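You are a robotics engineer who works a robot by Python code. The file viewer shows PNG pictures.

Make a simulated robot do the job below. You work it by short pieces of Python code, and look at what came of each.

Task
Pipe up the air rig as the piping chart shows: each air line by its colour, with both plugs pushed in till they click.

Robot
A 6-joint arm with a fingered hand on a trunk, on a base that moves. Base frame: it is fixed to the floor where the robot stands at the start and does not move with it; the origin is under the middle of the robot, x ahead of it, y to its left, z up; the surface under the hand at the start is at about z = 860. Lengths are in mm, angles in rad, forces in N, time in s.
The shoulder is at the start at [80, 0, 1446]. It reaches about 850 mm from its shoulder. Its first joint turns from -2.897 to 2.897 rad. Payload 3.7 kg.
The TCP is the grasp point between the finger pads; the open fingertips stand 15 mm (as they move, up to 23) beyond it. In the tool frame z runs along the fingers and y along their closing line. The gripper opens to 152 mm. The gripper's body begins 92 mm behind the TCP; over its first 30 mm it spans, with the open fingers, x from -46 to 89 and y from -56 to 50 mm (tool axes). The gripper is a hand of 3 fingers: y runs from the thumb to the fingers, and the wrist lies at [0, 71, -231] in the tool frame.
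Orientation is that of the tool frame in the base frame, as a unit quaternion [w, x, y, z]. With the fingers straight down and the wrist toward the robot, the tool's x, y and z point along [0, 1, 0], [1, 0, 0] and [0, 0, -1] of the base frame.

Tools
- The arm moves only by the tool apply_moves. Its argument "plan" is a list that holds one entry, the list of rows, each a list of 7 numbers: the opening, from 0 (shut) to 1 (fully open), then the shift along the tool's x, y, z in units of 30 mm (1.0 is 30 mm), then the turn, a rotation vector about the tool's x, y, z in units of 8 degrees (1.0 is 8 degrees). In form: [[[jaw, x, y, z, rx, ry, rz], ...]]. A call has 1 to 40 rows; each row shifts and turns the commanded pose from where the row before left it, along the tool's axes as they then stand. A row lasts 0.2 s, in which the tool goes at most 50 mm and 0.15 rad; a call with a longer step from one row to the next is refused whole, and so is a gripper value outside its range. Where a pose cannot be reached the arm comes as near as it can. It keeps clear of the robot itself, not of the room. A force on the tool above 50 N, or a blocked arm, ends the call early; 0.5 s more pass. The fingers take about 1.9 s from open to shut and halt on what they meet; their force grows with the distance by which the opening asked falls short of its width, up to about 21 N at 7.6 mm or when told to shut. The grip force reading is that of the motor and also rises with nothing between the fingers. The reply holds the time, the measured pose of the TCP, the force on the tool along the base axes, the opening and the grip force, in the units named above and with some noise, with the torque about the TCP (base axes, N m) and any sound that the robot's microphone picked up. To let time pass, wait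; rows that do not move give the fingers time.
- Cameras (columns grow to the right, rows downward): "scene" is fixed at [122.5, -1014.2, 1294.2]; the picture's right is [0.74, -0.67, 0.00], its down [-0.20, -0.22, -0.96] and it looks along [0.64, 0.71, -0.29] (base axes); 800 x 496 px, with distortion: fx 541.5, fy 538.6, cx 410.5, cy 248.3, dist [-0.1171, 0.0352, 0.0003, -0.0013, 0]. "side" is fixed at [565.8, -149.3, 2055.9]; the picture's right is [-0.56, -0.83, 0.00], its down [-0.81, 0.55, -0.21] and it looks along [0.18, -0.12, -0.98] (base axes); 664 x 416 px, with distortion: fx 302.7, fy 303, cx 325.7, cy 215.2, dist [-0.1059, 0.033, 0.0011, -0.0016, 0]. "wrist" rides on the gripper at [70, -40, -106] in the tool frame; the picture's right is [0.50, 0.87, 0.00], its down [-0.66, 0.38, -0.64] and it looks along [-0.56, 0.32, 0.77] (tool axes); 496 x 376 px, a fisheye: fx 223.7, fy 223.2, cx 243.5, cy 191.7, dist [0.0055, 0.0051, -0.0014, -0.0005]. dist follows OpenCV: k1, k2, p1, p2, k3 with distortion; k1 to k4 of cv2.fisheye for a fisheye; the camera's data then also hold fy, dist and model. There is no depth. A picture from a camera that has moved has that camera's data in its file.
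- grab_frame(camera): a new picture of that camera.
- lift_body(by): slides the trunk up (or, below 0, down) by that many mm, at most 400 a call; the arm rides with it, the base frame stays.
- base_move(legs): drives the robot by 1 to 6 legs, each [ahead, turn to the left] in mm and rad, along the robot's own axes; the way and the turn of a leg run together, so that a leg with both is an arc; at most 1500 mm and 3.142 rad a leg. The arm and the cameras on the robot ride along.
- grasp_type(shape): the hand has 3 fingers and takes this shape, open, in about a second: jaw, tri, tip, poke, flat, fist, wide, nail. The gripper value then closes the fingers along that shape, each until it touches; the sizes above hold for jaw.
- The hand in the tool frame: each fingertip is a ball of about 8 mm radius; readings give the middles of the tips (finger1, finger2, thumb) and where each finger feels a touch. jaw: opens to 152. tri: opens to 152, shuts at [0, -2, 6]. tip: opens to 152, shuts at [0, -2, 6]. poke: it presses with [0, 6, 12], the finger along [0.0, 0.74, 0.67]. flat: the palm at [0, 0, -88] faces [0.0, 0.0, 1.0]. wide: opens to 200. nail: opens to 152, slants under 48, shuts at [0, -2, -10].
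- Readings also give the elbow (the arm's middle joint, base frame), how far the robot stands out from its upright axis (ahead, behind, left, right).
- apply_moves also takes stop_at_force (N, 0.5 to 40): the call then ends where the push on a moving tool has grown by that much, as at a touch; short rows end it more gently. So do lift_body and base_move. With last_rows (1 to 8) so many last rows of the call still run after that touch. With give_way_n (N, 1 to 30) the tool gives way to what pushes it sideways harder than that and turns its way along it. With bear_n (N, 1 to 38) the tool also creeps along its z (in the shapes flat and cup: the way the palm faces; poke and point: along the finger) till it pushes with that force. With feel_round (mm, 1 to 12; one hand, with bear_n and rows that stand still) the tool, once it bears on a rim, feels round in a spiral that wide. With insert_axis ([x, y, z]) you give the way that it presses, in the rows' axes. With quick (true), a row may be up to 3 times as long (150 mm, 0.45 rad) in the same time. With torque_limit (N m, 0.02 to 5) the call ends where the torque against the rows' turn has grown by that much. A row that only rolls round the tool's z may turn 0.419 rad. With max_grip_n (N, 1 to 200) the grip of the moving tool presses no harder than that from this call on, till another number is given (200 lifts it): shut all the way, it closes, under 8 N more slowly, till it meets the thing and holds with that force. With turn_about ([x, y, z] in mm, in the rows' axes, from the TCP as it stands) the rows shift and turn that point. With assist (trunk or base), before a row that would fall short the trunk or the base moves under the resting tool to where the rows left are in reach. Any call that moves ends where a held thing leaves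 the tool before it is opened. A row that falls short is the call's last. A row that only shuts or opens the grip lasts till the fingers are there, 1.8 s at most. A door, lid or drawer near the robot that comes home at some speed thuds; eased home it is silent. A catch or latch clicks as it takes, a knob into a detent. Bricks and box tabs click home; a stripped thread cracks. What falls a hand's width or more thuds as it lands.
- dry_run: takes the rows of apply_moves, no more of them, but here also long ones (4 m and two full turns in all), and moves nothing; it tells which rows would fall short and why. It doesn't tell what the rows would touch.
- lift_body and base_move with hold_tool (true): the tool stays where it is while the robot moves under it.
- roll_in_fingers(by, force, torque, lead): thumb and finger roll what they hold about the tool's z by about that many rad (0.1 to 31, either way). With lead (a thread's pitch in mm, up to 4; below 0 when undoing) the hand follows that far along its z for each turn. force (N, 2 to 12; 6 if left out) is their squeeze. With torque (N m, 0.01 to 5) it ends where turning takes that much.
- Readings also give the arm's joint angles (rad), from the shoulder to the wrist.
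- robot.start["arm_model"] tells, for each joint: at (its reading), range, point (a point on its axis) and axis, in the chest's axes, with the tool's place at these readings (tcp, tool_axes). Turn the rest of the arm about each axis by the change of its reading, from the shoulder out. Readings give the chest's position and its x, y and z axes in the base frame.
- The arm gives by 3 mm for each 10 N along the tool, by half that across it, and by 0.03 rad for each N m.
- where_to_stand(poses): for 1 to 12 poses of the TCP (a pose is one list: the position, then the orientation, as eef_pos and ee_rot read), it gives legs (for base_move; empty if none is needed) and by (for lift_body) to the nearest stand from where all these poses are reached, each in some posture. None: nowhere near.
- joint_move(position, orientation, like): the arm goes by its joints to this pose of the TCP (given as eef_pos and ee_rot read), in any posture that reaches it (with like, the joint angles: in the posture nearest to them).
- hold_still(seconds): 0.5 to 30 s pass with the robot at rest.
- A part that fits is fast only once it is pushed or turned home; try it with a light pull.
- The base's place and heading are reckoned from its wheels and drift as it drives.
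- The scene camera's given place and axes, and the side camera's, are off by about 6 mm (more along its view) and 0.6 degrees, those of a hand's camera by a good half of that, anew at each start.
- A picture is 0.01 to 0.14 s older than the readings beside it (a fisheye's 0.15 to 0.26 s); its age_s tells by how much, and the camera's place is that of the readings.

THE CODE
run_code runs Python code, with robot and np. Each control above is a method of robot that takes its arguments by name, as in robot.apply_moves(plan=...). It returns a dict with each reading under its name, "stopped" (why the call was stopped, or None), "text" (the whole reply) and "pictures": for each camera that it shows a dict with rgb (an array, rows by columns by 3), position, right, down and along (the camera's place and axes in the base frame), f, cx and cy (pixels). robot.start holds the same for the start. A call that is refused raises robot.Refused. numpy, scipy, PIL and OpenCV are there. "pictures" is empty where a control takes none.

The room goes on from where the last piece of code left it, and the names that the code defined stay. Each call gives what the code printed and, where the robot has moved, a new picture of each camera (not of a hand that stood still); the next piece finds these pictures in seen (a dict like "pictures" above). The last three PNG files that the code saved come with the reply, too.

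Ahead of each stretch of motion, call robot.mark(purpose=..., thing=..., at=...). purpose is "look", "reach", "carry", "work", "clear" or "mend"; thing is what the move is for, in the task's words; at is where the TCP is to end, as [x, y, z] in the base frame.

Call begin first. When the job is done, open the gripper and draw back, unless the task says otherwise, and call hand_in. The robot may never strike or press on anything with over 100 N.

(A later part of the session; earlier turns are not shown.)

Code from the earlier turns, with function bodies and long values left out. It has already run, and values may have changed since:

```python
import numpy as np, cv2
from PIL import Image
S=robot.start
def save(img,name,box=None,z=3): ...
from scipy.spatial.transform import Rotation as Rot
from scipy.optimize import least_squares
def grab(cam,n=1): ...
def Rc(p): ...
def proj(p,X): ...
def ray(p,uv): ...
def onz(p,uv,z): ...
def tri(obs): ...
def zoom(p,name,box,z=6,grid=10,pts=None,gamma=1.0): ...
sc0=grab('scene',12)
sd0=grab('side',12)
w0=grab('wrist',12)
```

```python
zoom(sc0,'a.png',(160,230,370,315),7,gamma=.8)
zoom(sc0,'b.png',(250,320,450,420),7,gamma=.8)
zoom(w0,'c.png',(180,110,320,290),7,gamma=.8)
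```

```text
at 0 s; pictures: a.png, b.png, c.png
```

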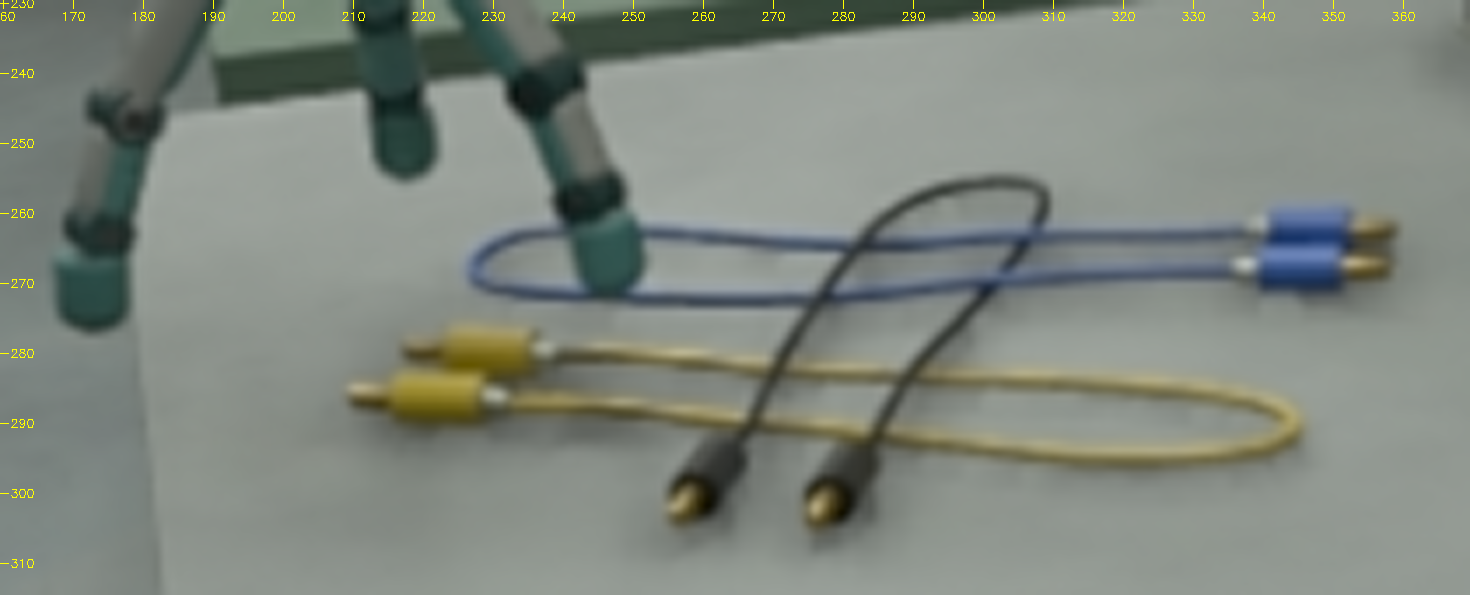

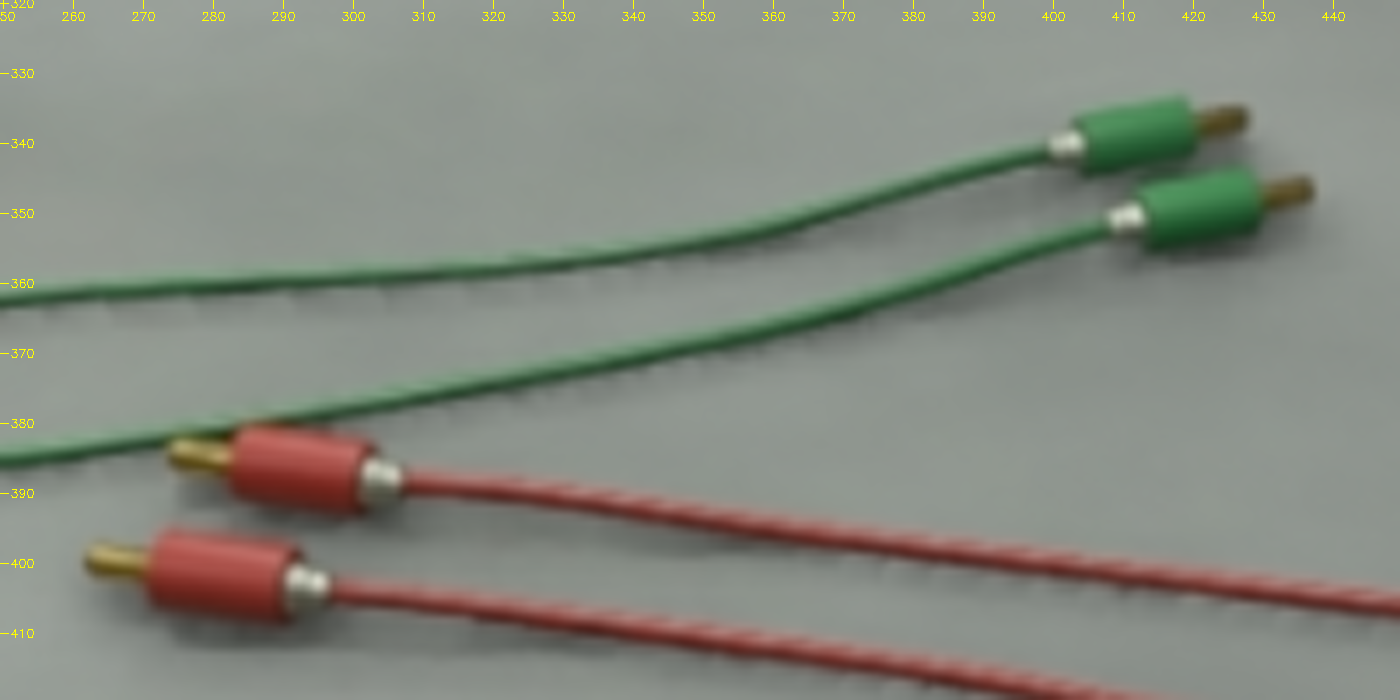

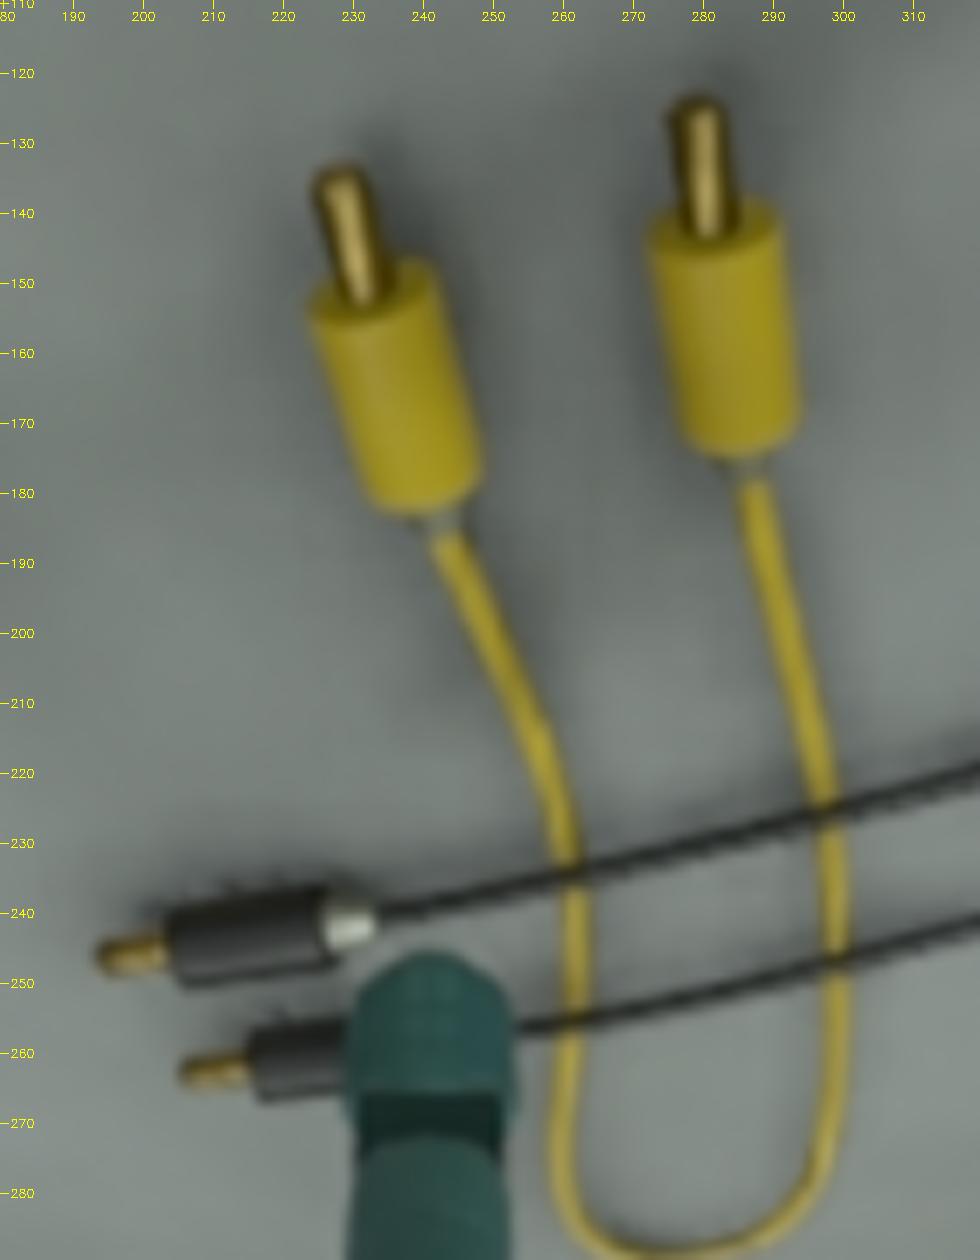

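```python
ports_sc={'FRONT':(369.7,222.5),'REAR':(394.3,239.9),'B':(413.0,253.2),'A':(423.2,260.2),'P':(434.3,268.0),'LEFT':(465.3,289.6),'RIGHT':(481.5,301.0),'OUT':(523.1,330.0),'AIR':(546.0,346.0),'VAC':(611.2,391.0)}
ports_sd={'FRONT':(200.6,224.2),'REAR':(244.6,212.2),'B':(272.4,204.4),'A':(285.8,200.8),'P':(299.2,197.2),'LEFT':(332.3,188.5),'RIGHT':(346.5,184.8),'OUT':(377.4,176.5),'AIR':(391.3,173.0),'VAC':(423.2,164.6)}
P0={}
for k in ports_sc:
    X,e=tri([(sc0,ports_sc[k]),(sd0,ports_sd[k])]);P0[k]=X;print(k,X,e)
print(tri([(sc0,ports_sc['FRONT']),(w0,(473,254.5))]))
# plug tips / body centres
pl={'blueL':[(346.5,262.3),(256.2,244)],'blueR':[(345.2,267.7),(266,245.2)],
'blackF':[(280,298),(306.3,281.2)],'blackN':[(260.8,297.5),(304.3,291.6)],
'greenL':[(411.5,339),(360.7,220.8)],'greenR':[(420.8,349.4),(370.3,218.6)],
'redL':[(292.6,386.6),(393.6,269.7)],'redR':[(281.4,401.8),(403.3,273)]}
for k,v in pl.items():
    print(k,tri([(sc0,v[0]),(sd0,v[1])]),onz(sc0,v[0],868),onz(sd0,v[1],868))
print('yR',tri([(sc0,(222,286.3)),(w0,(235.8,165.5))]),onz(w0,(235.8,165.5),868))
print('yL',tri([(sc0,(229.5,279.8)),(w0,(283.2,156.5))]),onz(w0,(283.2,156.5),868))
print('bN',tri([(sc0,(260.8,297.5)),(w0,(215.5,243.3))]),onz(w0,(215.5,243.3),868))
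for uv in [(228,133),(232,150),(240,180),(279,123),(281.5,141.5),(286,172),(193,246.5),(204,245),(226,242),(233,241.5)]: print(uv,onz(w0,uv,868))
print('corners',[onz(sd0,uv,860) for uv in [(164.5,194.5),(439,123.5),(497,275),(194.5,364)]])
zoom(w0,'a.png',(330,190,390,260),14,gamma=.7)
zoom(sc0,'b.png',(255,245,325,305),14,gamma=.7)
```

```text
FRONT [1010.38  130.4   928.84] [array([-0.2,  0. ]), array([ 0. , -0.2])]
REAR [955.96 -36.12 924.59] [array([-0.5,  0.1]), array([ 0. , -0.3])]
B [ 922.08 -141.68  921.77] [array([-0.4,  0.1]), array([ 0. , -0.2])]
A [ 905.41 -192.72  920.82] [array([-0.5,  0.1]), array([ 0. , -0.3])]
P [ 888.8  -244.01  919.39] [array([-0.7,  0.2]), array([ 0. , -0.4])]
LEFT [ 845.95 -371.22  917.88] [array([-0.8,  0.2]), array([ 0.1, -0.4])]
RIGHT [ 827.77 -426.94  916.24] [array([-1.1,  0.3]), array([ 0.1, -0.5])]
OUT [ 787.37 -550.11  914.18] [array([-1.2,  0.4]), array([ 0.1, -0.5])]
AIR [ 768.53 -606.73  912.84] [array([-1.6,  0.5]), array([ 0.1, -0.6])]
VAC [ 724.56 -739.7   911.3 ] [array([-2. ,  0.7]), array([ 0.2, -0.7])]
(array([1013.84,  135.77,  915.23]), [array([-0.3,  4.2]), array([3.3, 4.3])])
blueL (array([833.8 ,  -4.01, 885.67]), [array([-0.1,  0. ]), array([-0. , -0.1])]) [864.82  39.63 868.  ] [837.64  -1.69 868.  ]
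blueR (array([808.56, -33.49, 885.28]), [array([-0.2,  0. ]), array([-0. , -0.1])]) [838.02   7.85 868.  ] [811.77 -31.56 868.  ]
blackF (array([606.77, -87.74, 880.47]), [array([-0.4,  0. ]), array([-0. , -0.2])]) [622.1  -60.19 868.  ] [606.48 -86.71 868.  ]
blackN (array([578.47, -59.92, 880.75]), [array([-0.3,  0. ]), array([-0. , -0.2])]) [593.09 -30.82 868.  ] [578.05 -58.67 868.  ]
greenL (array([ 682.66, -397.08,  877.62]), [array([-1.3,  0.3]), array([ 0. , -0.6])]) [ 698.14 -383.53  868.  ] [ 681.7  -397.61  868.  ]
greenR (array([ 668.67, -434.47,  877.  ]), [array([-1.6,  0.4]), array([ 0. , -0.7])]) [ 683.41 -422.81  868.  ] [ 667.25 -434.88  868.  ]
redL (array([ 453.92, -391.42,  874.61]), [array([-1.8,  0.2]), array([-0.1, -0.7])]) [ 461.45 -382.78  868.  ] [ 451.03 -391.57  868.  ]
redR (array([ 421.92, -415.25,  873.99]), [array([-1.8,  0.2]), array([-0.1, -0.6])]) [ 428.39 -407.87  868.  ] [ 418.99 -415.48  868.  ]
yR (array([540.03,  50.88, 880.72]), [array([-1.9,  1.1]), array([3.9, 4.3])]) [539.13  45.36 868.  ]
yL (array([568.46,  76.42, 880.68]), [array([-2. ,  1.5]), array([4.5, 5.2])]) [568.72  73.15 868.  ]
bN (array([574.08, -57.94, 876.21]), [array([-2.5,  2.3]), array([3.8, 4.6])]) [570.59 -62.39 868.  ]
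(228, 133) [519.17  68.98 868.  ]
(232, 150) [529.15  57.07 868.  ]
(240, 180) [549.8   33.68 868.  ]
(279, 123) [548.48  96.13 868.  ]
(281.5, 141.5) [559.33  83.93 868.  ]
(286, 172) [580.19  61.55 868.  ]
(193, 246.5) [549.69 -83.55 868.  ]
(204, 245) [560.14 -73.04 868.  ]
(226, 242) [580.11 -53.55 868.  ]
(233, 241.5) [586.7  -48.47 868.  ]
corners [array([1237.38,  216.68,  860.  ]), array([ 842.74, -947.78,  860.  ]), array([ 190.37, -728.11,  860.  ]), array([583.51, 438.54, 860.  ])]
at 0 s; pictures: a.png, b.png
```

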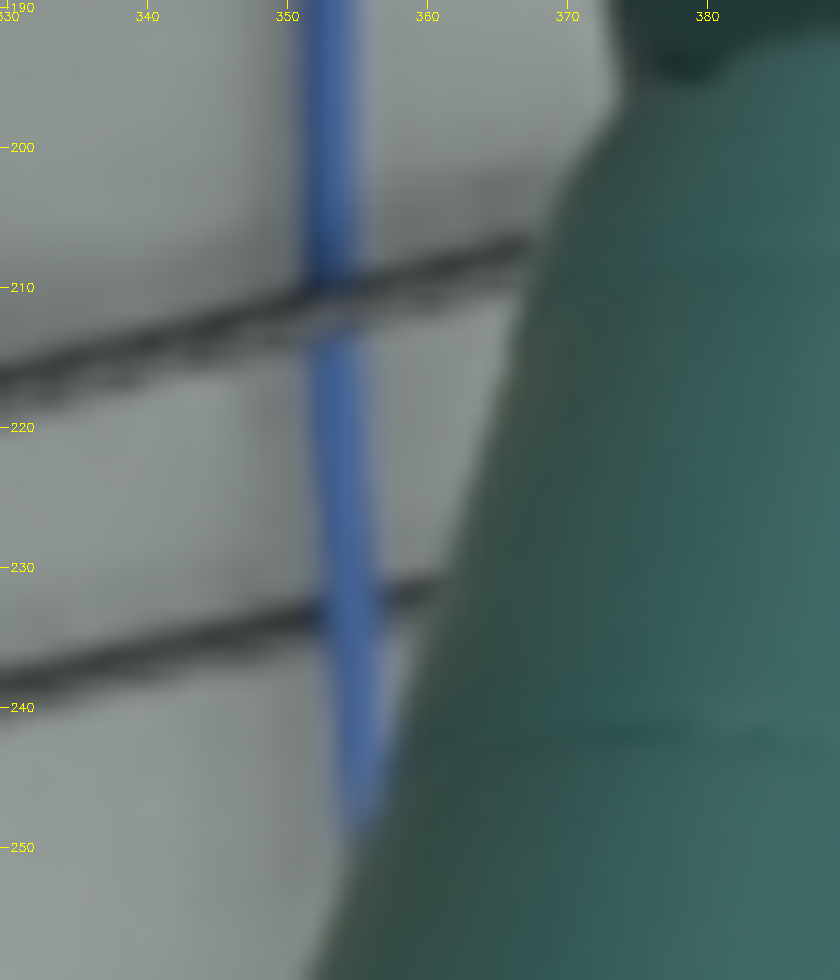

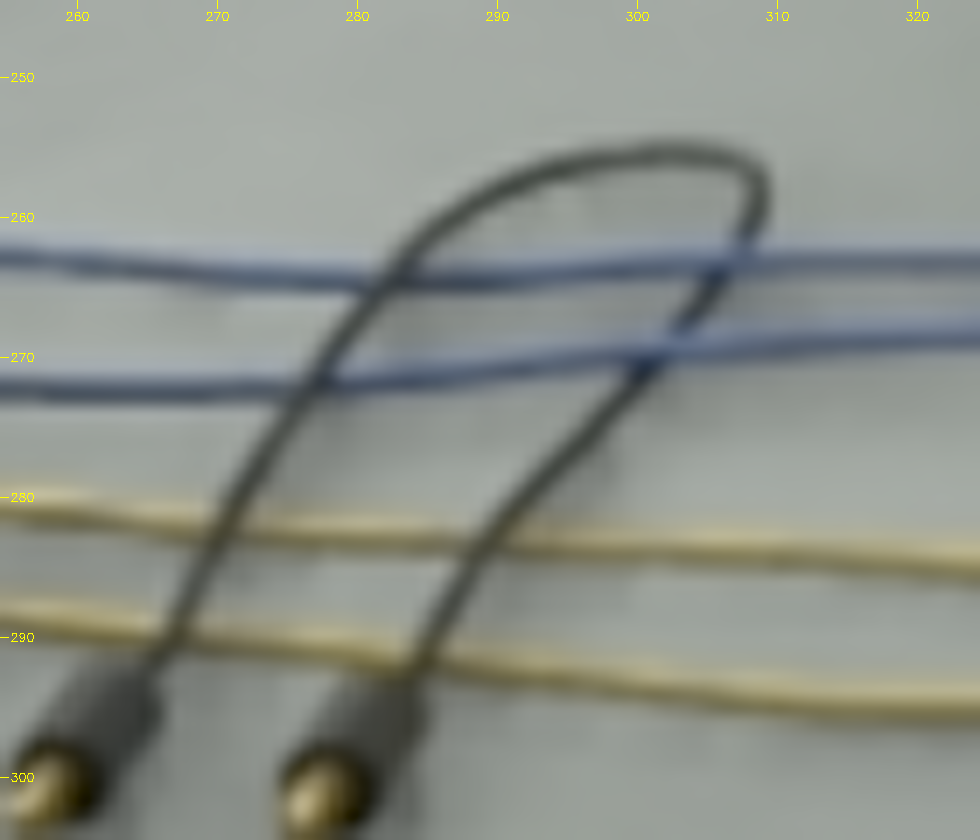

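```python
AM=S['arm_model']
q_at=np.array(AM['at']);rng=np.array(AM['range']);ptsj=np.array(AM['point']);axj=np.array(AM['axis'])
act=[0,1,3,4,5,6]
T0=np.eye(4);T0[:3,:3]=np.array(AM['tool_axes']).T;T0[:3,3]=AM['tcp']
def rotm(ax,a):
    x,y,z=ax;K=np.array([[0,-z,y],[z,0,-x],[-y,x,0]]);return np.eye(3)+np.sin(a)*K+(1-np.cos(a))*K@K
axn=[a/np.linalg.norm(a) if np.linalg.norm(a)>0 else a for a in axj]
def fk(q,full=False):
    R=np.eye(3);t=np.zeros(3);js=[]
    for i in act:
        js.append((R@ptsj[i]+t,R@axn[i]))
        Ri=rotm(axn[i],q[i]-q_at[i]);ti=ptsj[i]-Ri@ptsj[i]
        t=R@ti+t;R=R@Ri
    p=R@T0[:3,3]+t;Rt=R@T0[:3,:3]
    return (p,Rt,js) if full else (p,Rt)
def ik(p,R,q0,it=60,lim=True):
    q=np.array(q0,float)
    for k in range(it):
        pp,RR,js=fk(q,True)
        e=np.r_[p-pp,200*Rot.from_matrix(R@RR.T).as_rotvec()]
        if np.linalg.norm(e)<0.05: break
        J=np.array([np.r_[np.cross(a,pp-o),200*a] for o,a in js]).T
        dq=J.T@np.linalg.solve(J@J.T+25*np.eye(6),e)
        m=np.abs(dq).max()
        if m>0.4:dq*=0.4/m
        q[act]+=dq
        if lim:q=np.clip(q,rng[:,0],rng[:,1])
    return q,np.linalg.norm(e)
print(fk(np.zeros(7),True))
# bundle adjustment
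def adj(p,x):
    q=dict(p);Rm=Rot.from_rotvec(x[3:6]).as_matrix()
    q['position']=p['position']+x[:3]
    for k in('right','down','along'):q[k]=Rm@p[k]
    return q
obs=[]  # cam,name,uv,sigma
for k in ports_sc: obs+=[(0,k,ports_sc[k],.4),(1,k,ports_sd[k],.5)]
obs+=[(2,'FRONT',(473,254.5),.7),(2,'B',(305.7,332),1.)]
for k,v in pl.items(): obs+=[(0,k,v[0],.4),(1,k,v[1],.4)]
obs+=[(0,'yR',(222,286.3),.4),(2,'yR',(235.8,165.5),.7),(0,'yL',(229.5,279.8),.4),(2,'yL',(283.2,156.5),.7),(2,'blackN',(215.5,243.3),.7),(1,'yR',(285.5,315.3),.7)]
pn=list(ports_sc);ln=list(pl)+['yR','yL']
init={k:P0[k] for k in pn};init.update({k:onz(sd0,pl[k][1],868) for k in pl});init['yR']=np.array([539,45,868.]);init['yL']=np.array([568,73,868.])
names=pn+ln
tcp0=np.array(S['eef_pos']);Rt0=T0[:3,:3]
tips=[tcp0+Rt0@np.array(t) for t in S['fingertips']]
print('tips',[proj(c,tips) for c in (sc0,sd0,w0)])
def res(x):
    cams=[adj(c,x[6*i:6*i+6]) for i,c in enumerate((sc0,sd0,w0))]
    X={k:x[20+3*i:23+3*i] for i,k in enumerate(names)}
    r=[]
    for c,k,uv,s in obs:r+=list((proj(cams[c],X[k])[0]-uv)/s)
    for i,s in enumerate((1,1,.55)):r+=list(x[6*i:6*i+3]/(5*s))+list(x[6*i+3:6*i+6]/(0.008*s))
    r+=[(X[k][2]-x[18])/.3 for k in ln]+[(X[k][2]-x[19])/1. for k in pn]+[(x[18]-868)/4]
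    for t,uv in zip(tips,[(217.3,251.3),(246.3,267.8),(172.7,272.3)]): r+=list((proj(cams[0],t)[0]-uv)/1.)
    return np.array(r)
x0=np.r_[np.zeros(18),868,912,np.concatenate([init[k] for k in names])]
sol=least_squares(res,x0,x_scale=np.r_[[1,1,1,.001,.001,.001]*3,np.ones(len(x0)-18)])
x=sol.x;print(sol.cost,x[:18].reshape(3,6)*[1,1,1,57.3,57.3,57.3],x[18:20])
W={k:x[20+3*i:23+3*i] for i,k in enumerate(names)}
for k in names:print(k,W[k])
camx=[x[0:6].copy(),x[6:12].copy(),x[12:18].copy()]
A=np.array([W[k] for k in pn]);u=np.linalg.svd(A[:,:2]-A[:,:2].mean(0))[2][0];u*=np.sign(u[1])
dv=np.r_[u,0];nv=np.array([u[1],-u[0],0]);print(nv,np.degrees(np.arctan2(nv[1],nv[0])))
for k in names:print(k,round(W[k]@nv,1),round(W[k]@dv,1))
zoom(sc0,'a.png',(150,130,280,290),7,gamma=.7,pts=proj(adj(sc0,camx[0]),tips))
zoom(sd0,'b.png',(230,280,430,416),6,gamma=.7)
```

```text
(array([ 173.98,   -0.01, -825.04]), array([[-0.  ,  0.77,  0.64],
       [ 1.  ,  0.  ,  0.  ],
       [-0.  ,  0.64, -0.77]]), [(array([79.9,  0. , 98.3]), array([ 0.,  0., -1.])), (array([79.9,  0. ,  0.1]), array([-0., -1.,  0.])), (array([ 114.9 ,   -0.07, -341.25]), array([-0., -1., -0.])), (array([  79.88,    0.01, -425.  ]), array([ 0.,  0., -1.])), (array([  79.9 ,   -0.01, -602.95]), array([-0., -1.,  0.])), (array([  79.88,   -0.01, -672.93]), array([ 0., -0., -1.]))])
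tips [array([[216.78, 258.87],
       [245.44, 274.42],
       [173.26, 278.94]]), array([[258.12, 323.87],
       [291.63, 300.97],
       [293.63, 342.34]]), array([[369.63, 120.46],
       [242.95, 256.29],
       [115.85, 121.64]])]
494.60765139046924 [[-11.83   6.97  -0.36  -0.41   0.9   -0.83]
 [ -7.39 -11.39  -3.04   0.21   0.03  -0.7 ]
 [  1.72   3.2    0.99  -0.02   0.07   1.34]] [867.11 904.51]
FRONT [1020.76  138.74  901.81]
REAR [953.28 -44.96 904.49]
B [ 894.08 -175.27  910.63]
A [ 898.22 -203.15  904.14]
P [ 880.25 -254.92  903.94]
LEFT [ 835.   -381.83  904.25]
RIGHT [ 815.52 -437.82  903.99]
OUT [ 772.69 -560.22  903.96]
AIR [ 752.93 -616.74  903.83]
VAC [ 707.33 -748.2   904.04]
blueL [830.04 -11.43 867.12]
blueR [804.25 -40.84 867.15]
blackF [600.32 -94.44 867.14]
blackN [575.75 -61.77 866.9 ]
greenL [ 671.31 -406.16  867.1 ]
greenR [ 656.97 -443.45  867.11]
redL [ 443.97 -397.37  867.17]
redR [ 411.8  -420.55  867.18]
yR [542.62  48.59 867.16]
yL [572.51  77.3  867.04]
[ 0.94 -0.33  0.  ] -19.26191053928723
FRONT 917.9 467.7
REAR 914.8 272.0
B 901.8 129.5
A 915.0 104.5
P 915.1 49.7
LEFT 914.2 -85.0
RIGHT 914.3 -144.3
OUT 914.2 -274.0
AIR 914.2 -333.8
VAC 914.6 -473.0
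blueL 787.3 263.0
blueR 772.7 226.8
blackF 597.9 108.9
blackN 563.9 131.6
greenL 767.7 -162.0
greenR 766.5 -201.9
redL 550.2 -228.7
redR 527.5 -261.2
yR 496.2 224.9
yL 515.0 261.8
at 0 s; pictures: a.png, b.png
```

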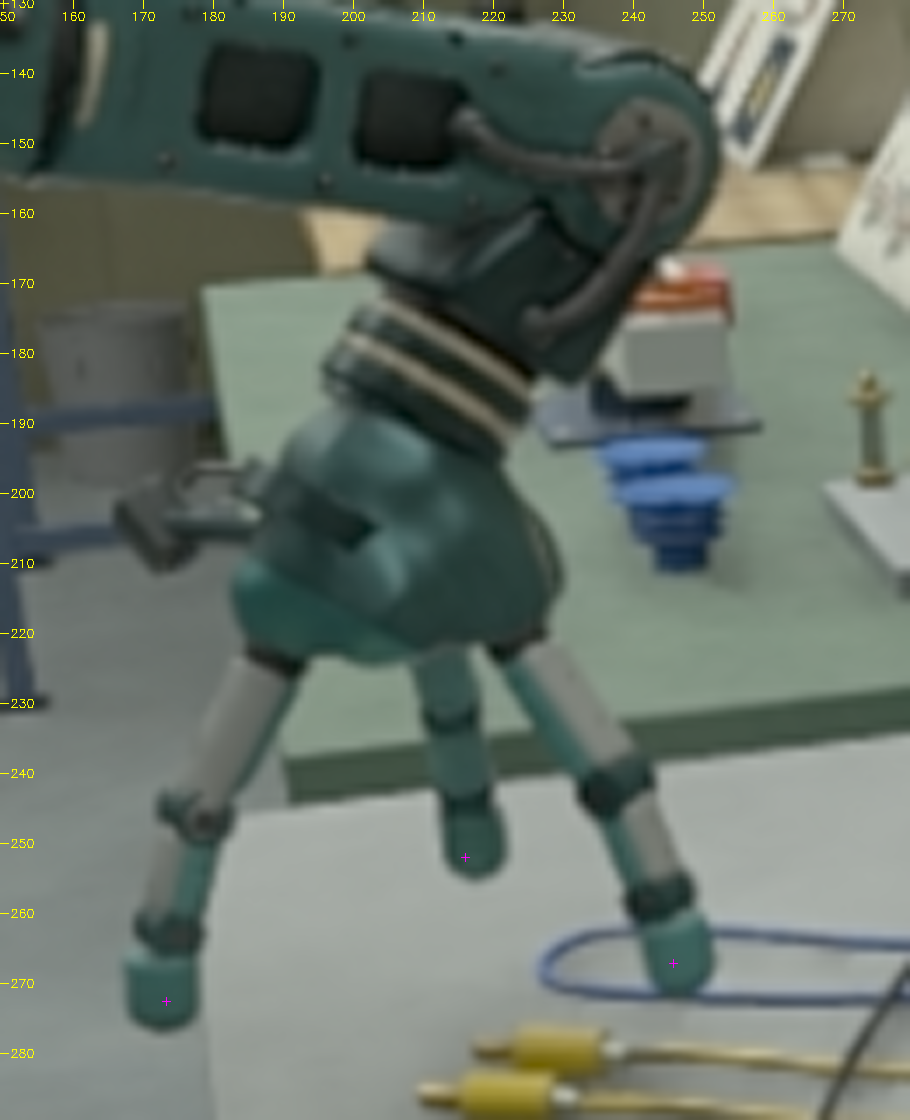

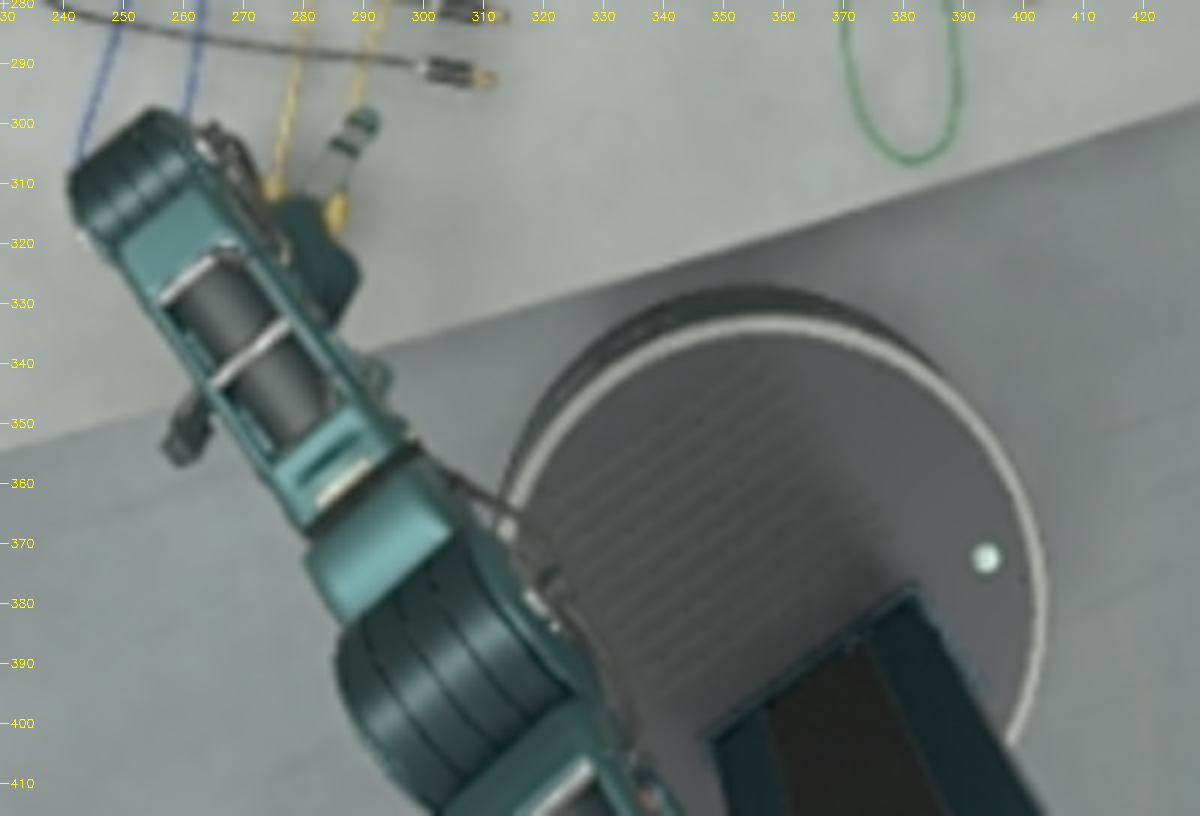

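```python
obs=[(c,('P' if (c==2 and k=='B') else k),uv,s) for c,k,uv,s in obs]
sol=least_squares(res,x0,x_scale=np.r_[[1,1,1,.001,.001,.001]*3,np.ones(len(x0)-18)])
x=sol.x;print(sol.cost,x[:18].reshape(3,6)*[1,1,1,57.3,57.3,57.3],x[18:20])
W={k:x[20+3*i:23+3*i] for i,k in enumerate(names)}
camx=[x[0:6].copy(),x[6:12].copy(),x[12:18].copy()]
A=np.array([W[k] for k in pn]);u=np.linalg.svd(A[:,:2]-A[:,:2].mean(0))[2][0];u*=np.sign(u[1])
dv=np.r_[u,0];nv=np.array([u[1],-u[0],0]);print(nv,np.degrees(np.arctan2(nv[1],nv[0])))
for k in names:print(k,W[k],round(W[k]@nv,1),round(W[k]@dv,1))
SC=adj(sc0,camx[0]);SD=adj(sd0,camx[1]);WR=adj(w0,camx[2])
print('corners',[(onz(SD,uv,860)@nv,onz(SD,uv,860)@dv) for uv in [(164.5,194.5),(439,123.5),(497,275),(194.5,364)]])
for uv in [(228,133),(232,150),(240,180),(279,123),(281.5,141.5),(286,172),(193,246.5),(204,245),(226,242),(233,241.5),(272.3,144),(291.3,141)]: print(uv,onz(WR,uv,x[18]))
def topview(p,name,z=864,box=(380,1080,-640,640),s=1.1):
    n0,n1,d0,d1=box
    nn,dd=np.meshgrid(np.arange(n1,n0,-1/s),np.arange(d1,d0,-1/s),indexing='ij')
    X=nn[...,None]*nv+dd[...,None]*dv+[0,0,z]
    uv=proj(p,X.reshape(-1,3)).reshape(*nn.shape,2).astype(np.float32)
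    im=cv2.remap(p.get('rgbf',p['rgb']).astype(np.float32),uv[...,0],uv[...,1],cv2.INTER_CUBIC)
    im=(np.clip(im/255,0,1)**.8*255).astype(np.uint8).copy()
    g=100 if s<2.5 else 20
    for d in range(int(np.ceil(d0/g))*g,int(d1),g):
        X_=int((d1-d)*s);cv2.line(im,(X_,0),(X_,8),(255,255,0));cv2.putText(im,str(d),(X_-12,20),0,.4,(255,255,0))
    for n in range(int(np.ceil(n0/g))*g,int(n1),g):
        Y=int((n1-n)*s);cv2.line(im,(0,Y),(8,Y),(255,255,0));cv2.putText(im,str(n),(10,Y+4),0,.4,(255,255,0))
    if name:Image.fromarray(im).save(name)
    return im
topview(SD,'a.png');topview(SC,'b.png');zoom(sd0,'c.png',(0,200,664,416),2,grid=50,gamma=.7)
```

```text
9.447774772635434 [[-2.23  2.9   3.82 -0.77  0.54 -0.13]
 [-1.3  -2.44 -1.66 -0.11  0.08  0.39]
 [ 0.83  0.97  1.04 -0.09 -0.11  0.13]] [867.83 905.16]
[ 0.95 -0.31  0.  ] -18.289643098291013
FRONT [1014.58  135.38  905.35] 920.8 446.9
REAR [957.56 -35.7  905.4 ] 920.4 266.6
B [ 922.26 -142.84  905.13] 920.5 153.8
A [ 905.38 -194.44  905.17] 920.7 99.5
P [ 887.65 -247.09  905.16] 920.4 44.0
LEFT [ 845.39 -374.01  905.36] 920.1 -89.8
RIGHT [ 826.92 -430.36  905.11] 920.2 -149.1
OUT [ 786.3  -553.72  905.06] 920.3 -279.0
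AIR [ 767.54 -610.78  904.9 ] 920.4 -339.0
VAC [ 724.24 -743.79  904.97] 921.1 -478.9
blueL [832.87  -4.72 867.82] 792.3 256.9
blueR [807.49 -34.51 867.84] 777.5 220.6
blackF [603.23 -91.9  867.78] 601.6 102.0
blackN [574.07 -64.33 867.78] 565.3 119.1
greenL [ 680.47 -401.54  867.82] 772.1 -167.7
greenR [ 666.69 -439.09  867.82] 770.8 -207.7
redL [ 450.61 -397.26  867.83] 552.5 -235.8
redR [ 418.52 -421.06  867.84] 529.5 -268.4
yR [540.6   45.52 867.9 ] 499.0 212.9
yL [570.47  73.5  867.82] 518.6 248.8
corners [(np.float64(1100.3314393158332), np.float64(590.6166563672726)), (np.float64(1100.5709581804485), np.float64(-637.0611346024597)), (np.float64(412.4381480431793), np.float64(-638.15610378625)), (np.float64(411.67115007709435), np.float64(591.6278373850147))]
(228, 133) [520.7   69.14 867.83]
(232, 150) [530.81  57.13 867.83]
(240, 180) [551.73  33.53 867.83]
(279, 123) [550.21  96.59 867.83]
(281.5, 141.5) [561.2   84.3  867.83]
(286, 172) [582.35  61.73 867.83]
(193, 246.5) [551.96 -85.09 867.83]
(204, 245) [562.49 -74.45 867.83]
(226, 242) [582.64 -54.71 867.83]
(233, 241.5) [589.29 -49.57 867.83]
(272.3, 144) [556.11  78.49 867.83]
(291.3, 141) [567.77  88.93 867.83]
at 0 s; pictures: a.png, b.png, c.png
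```

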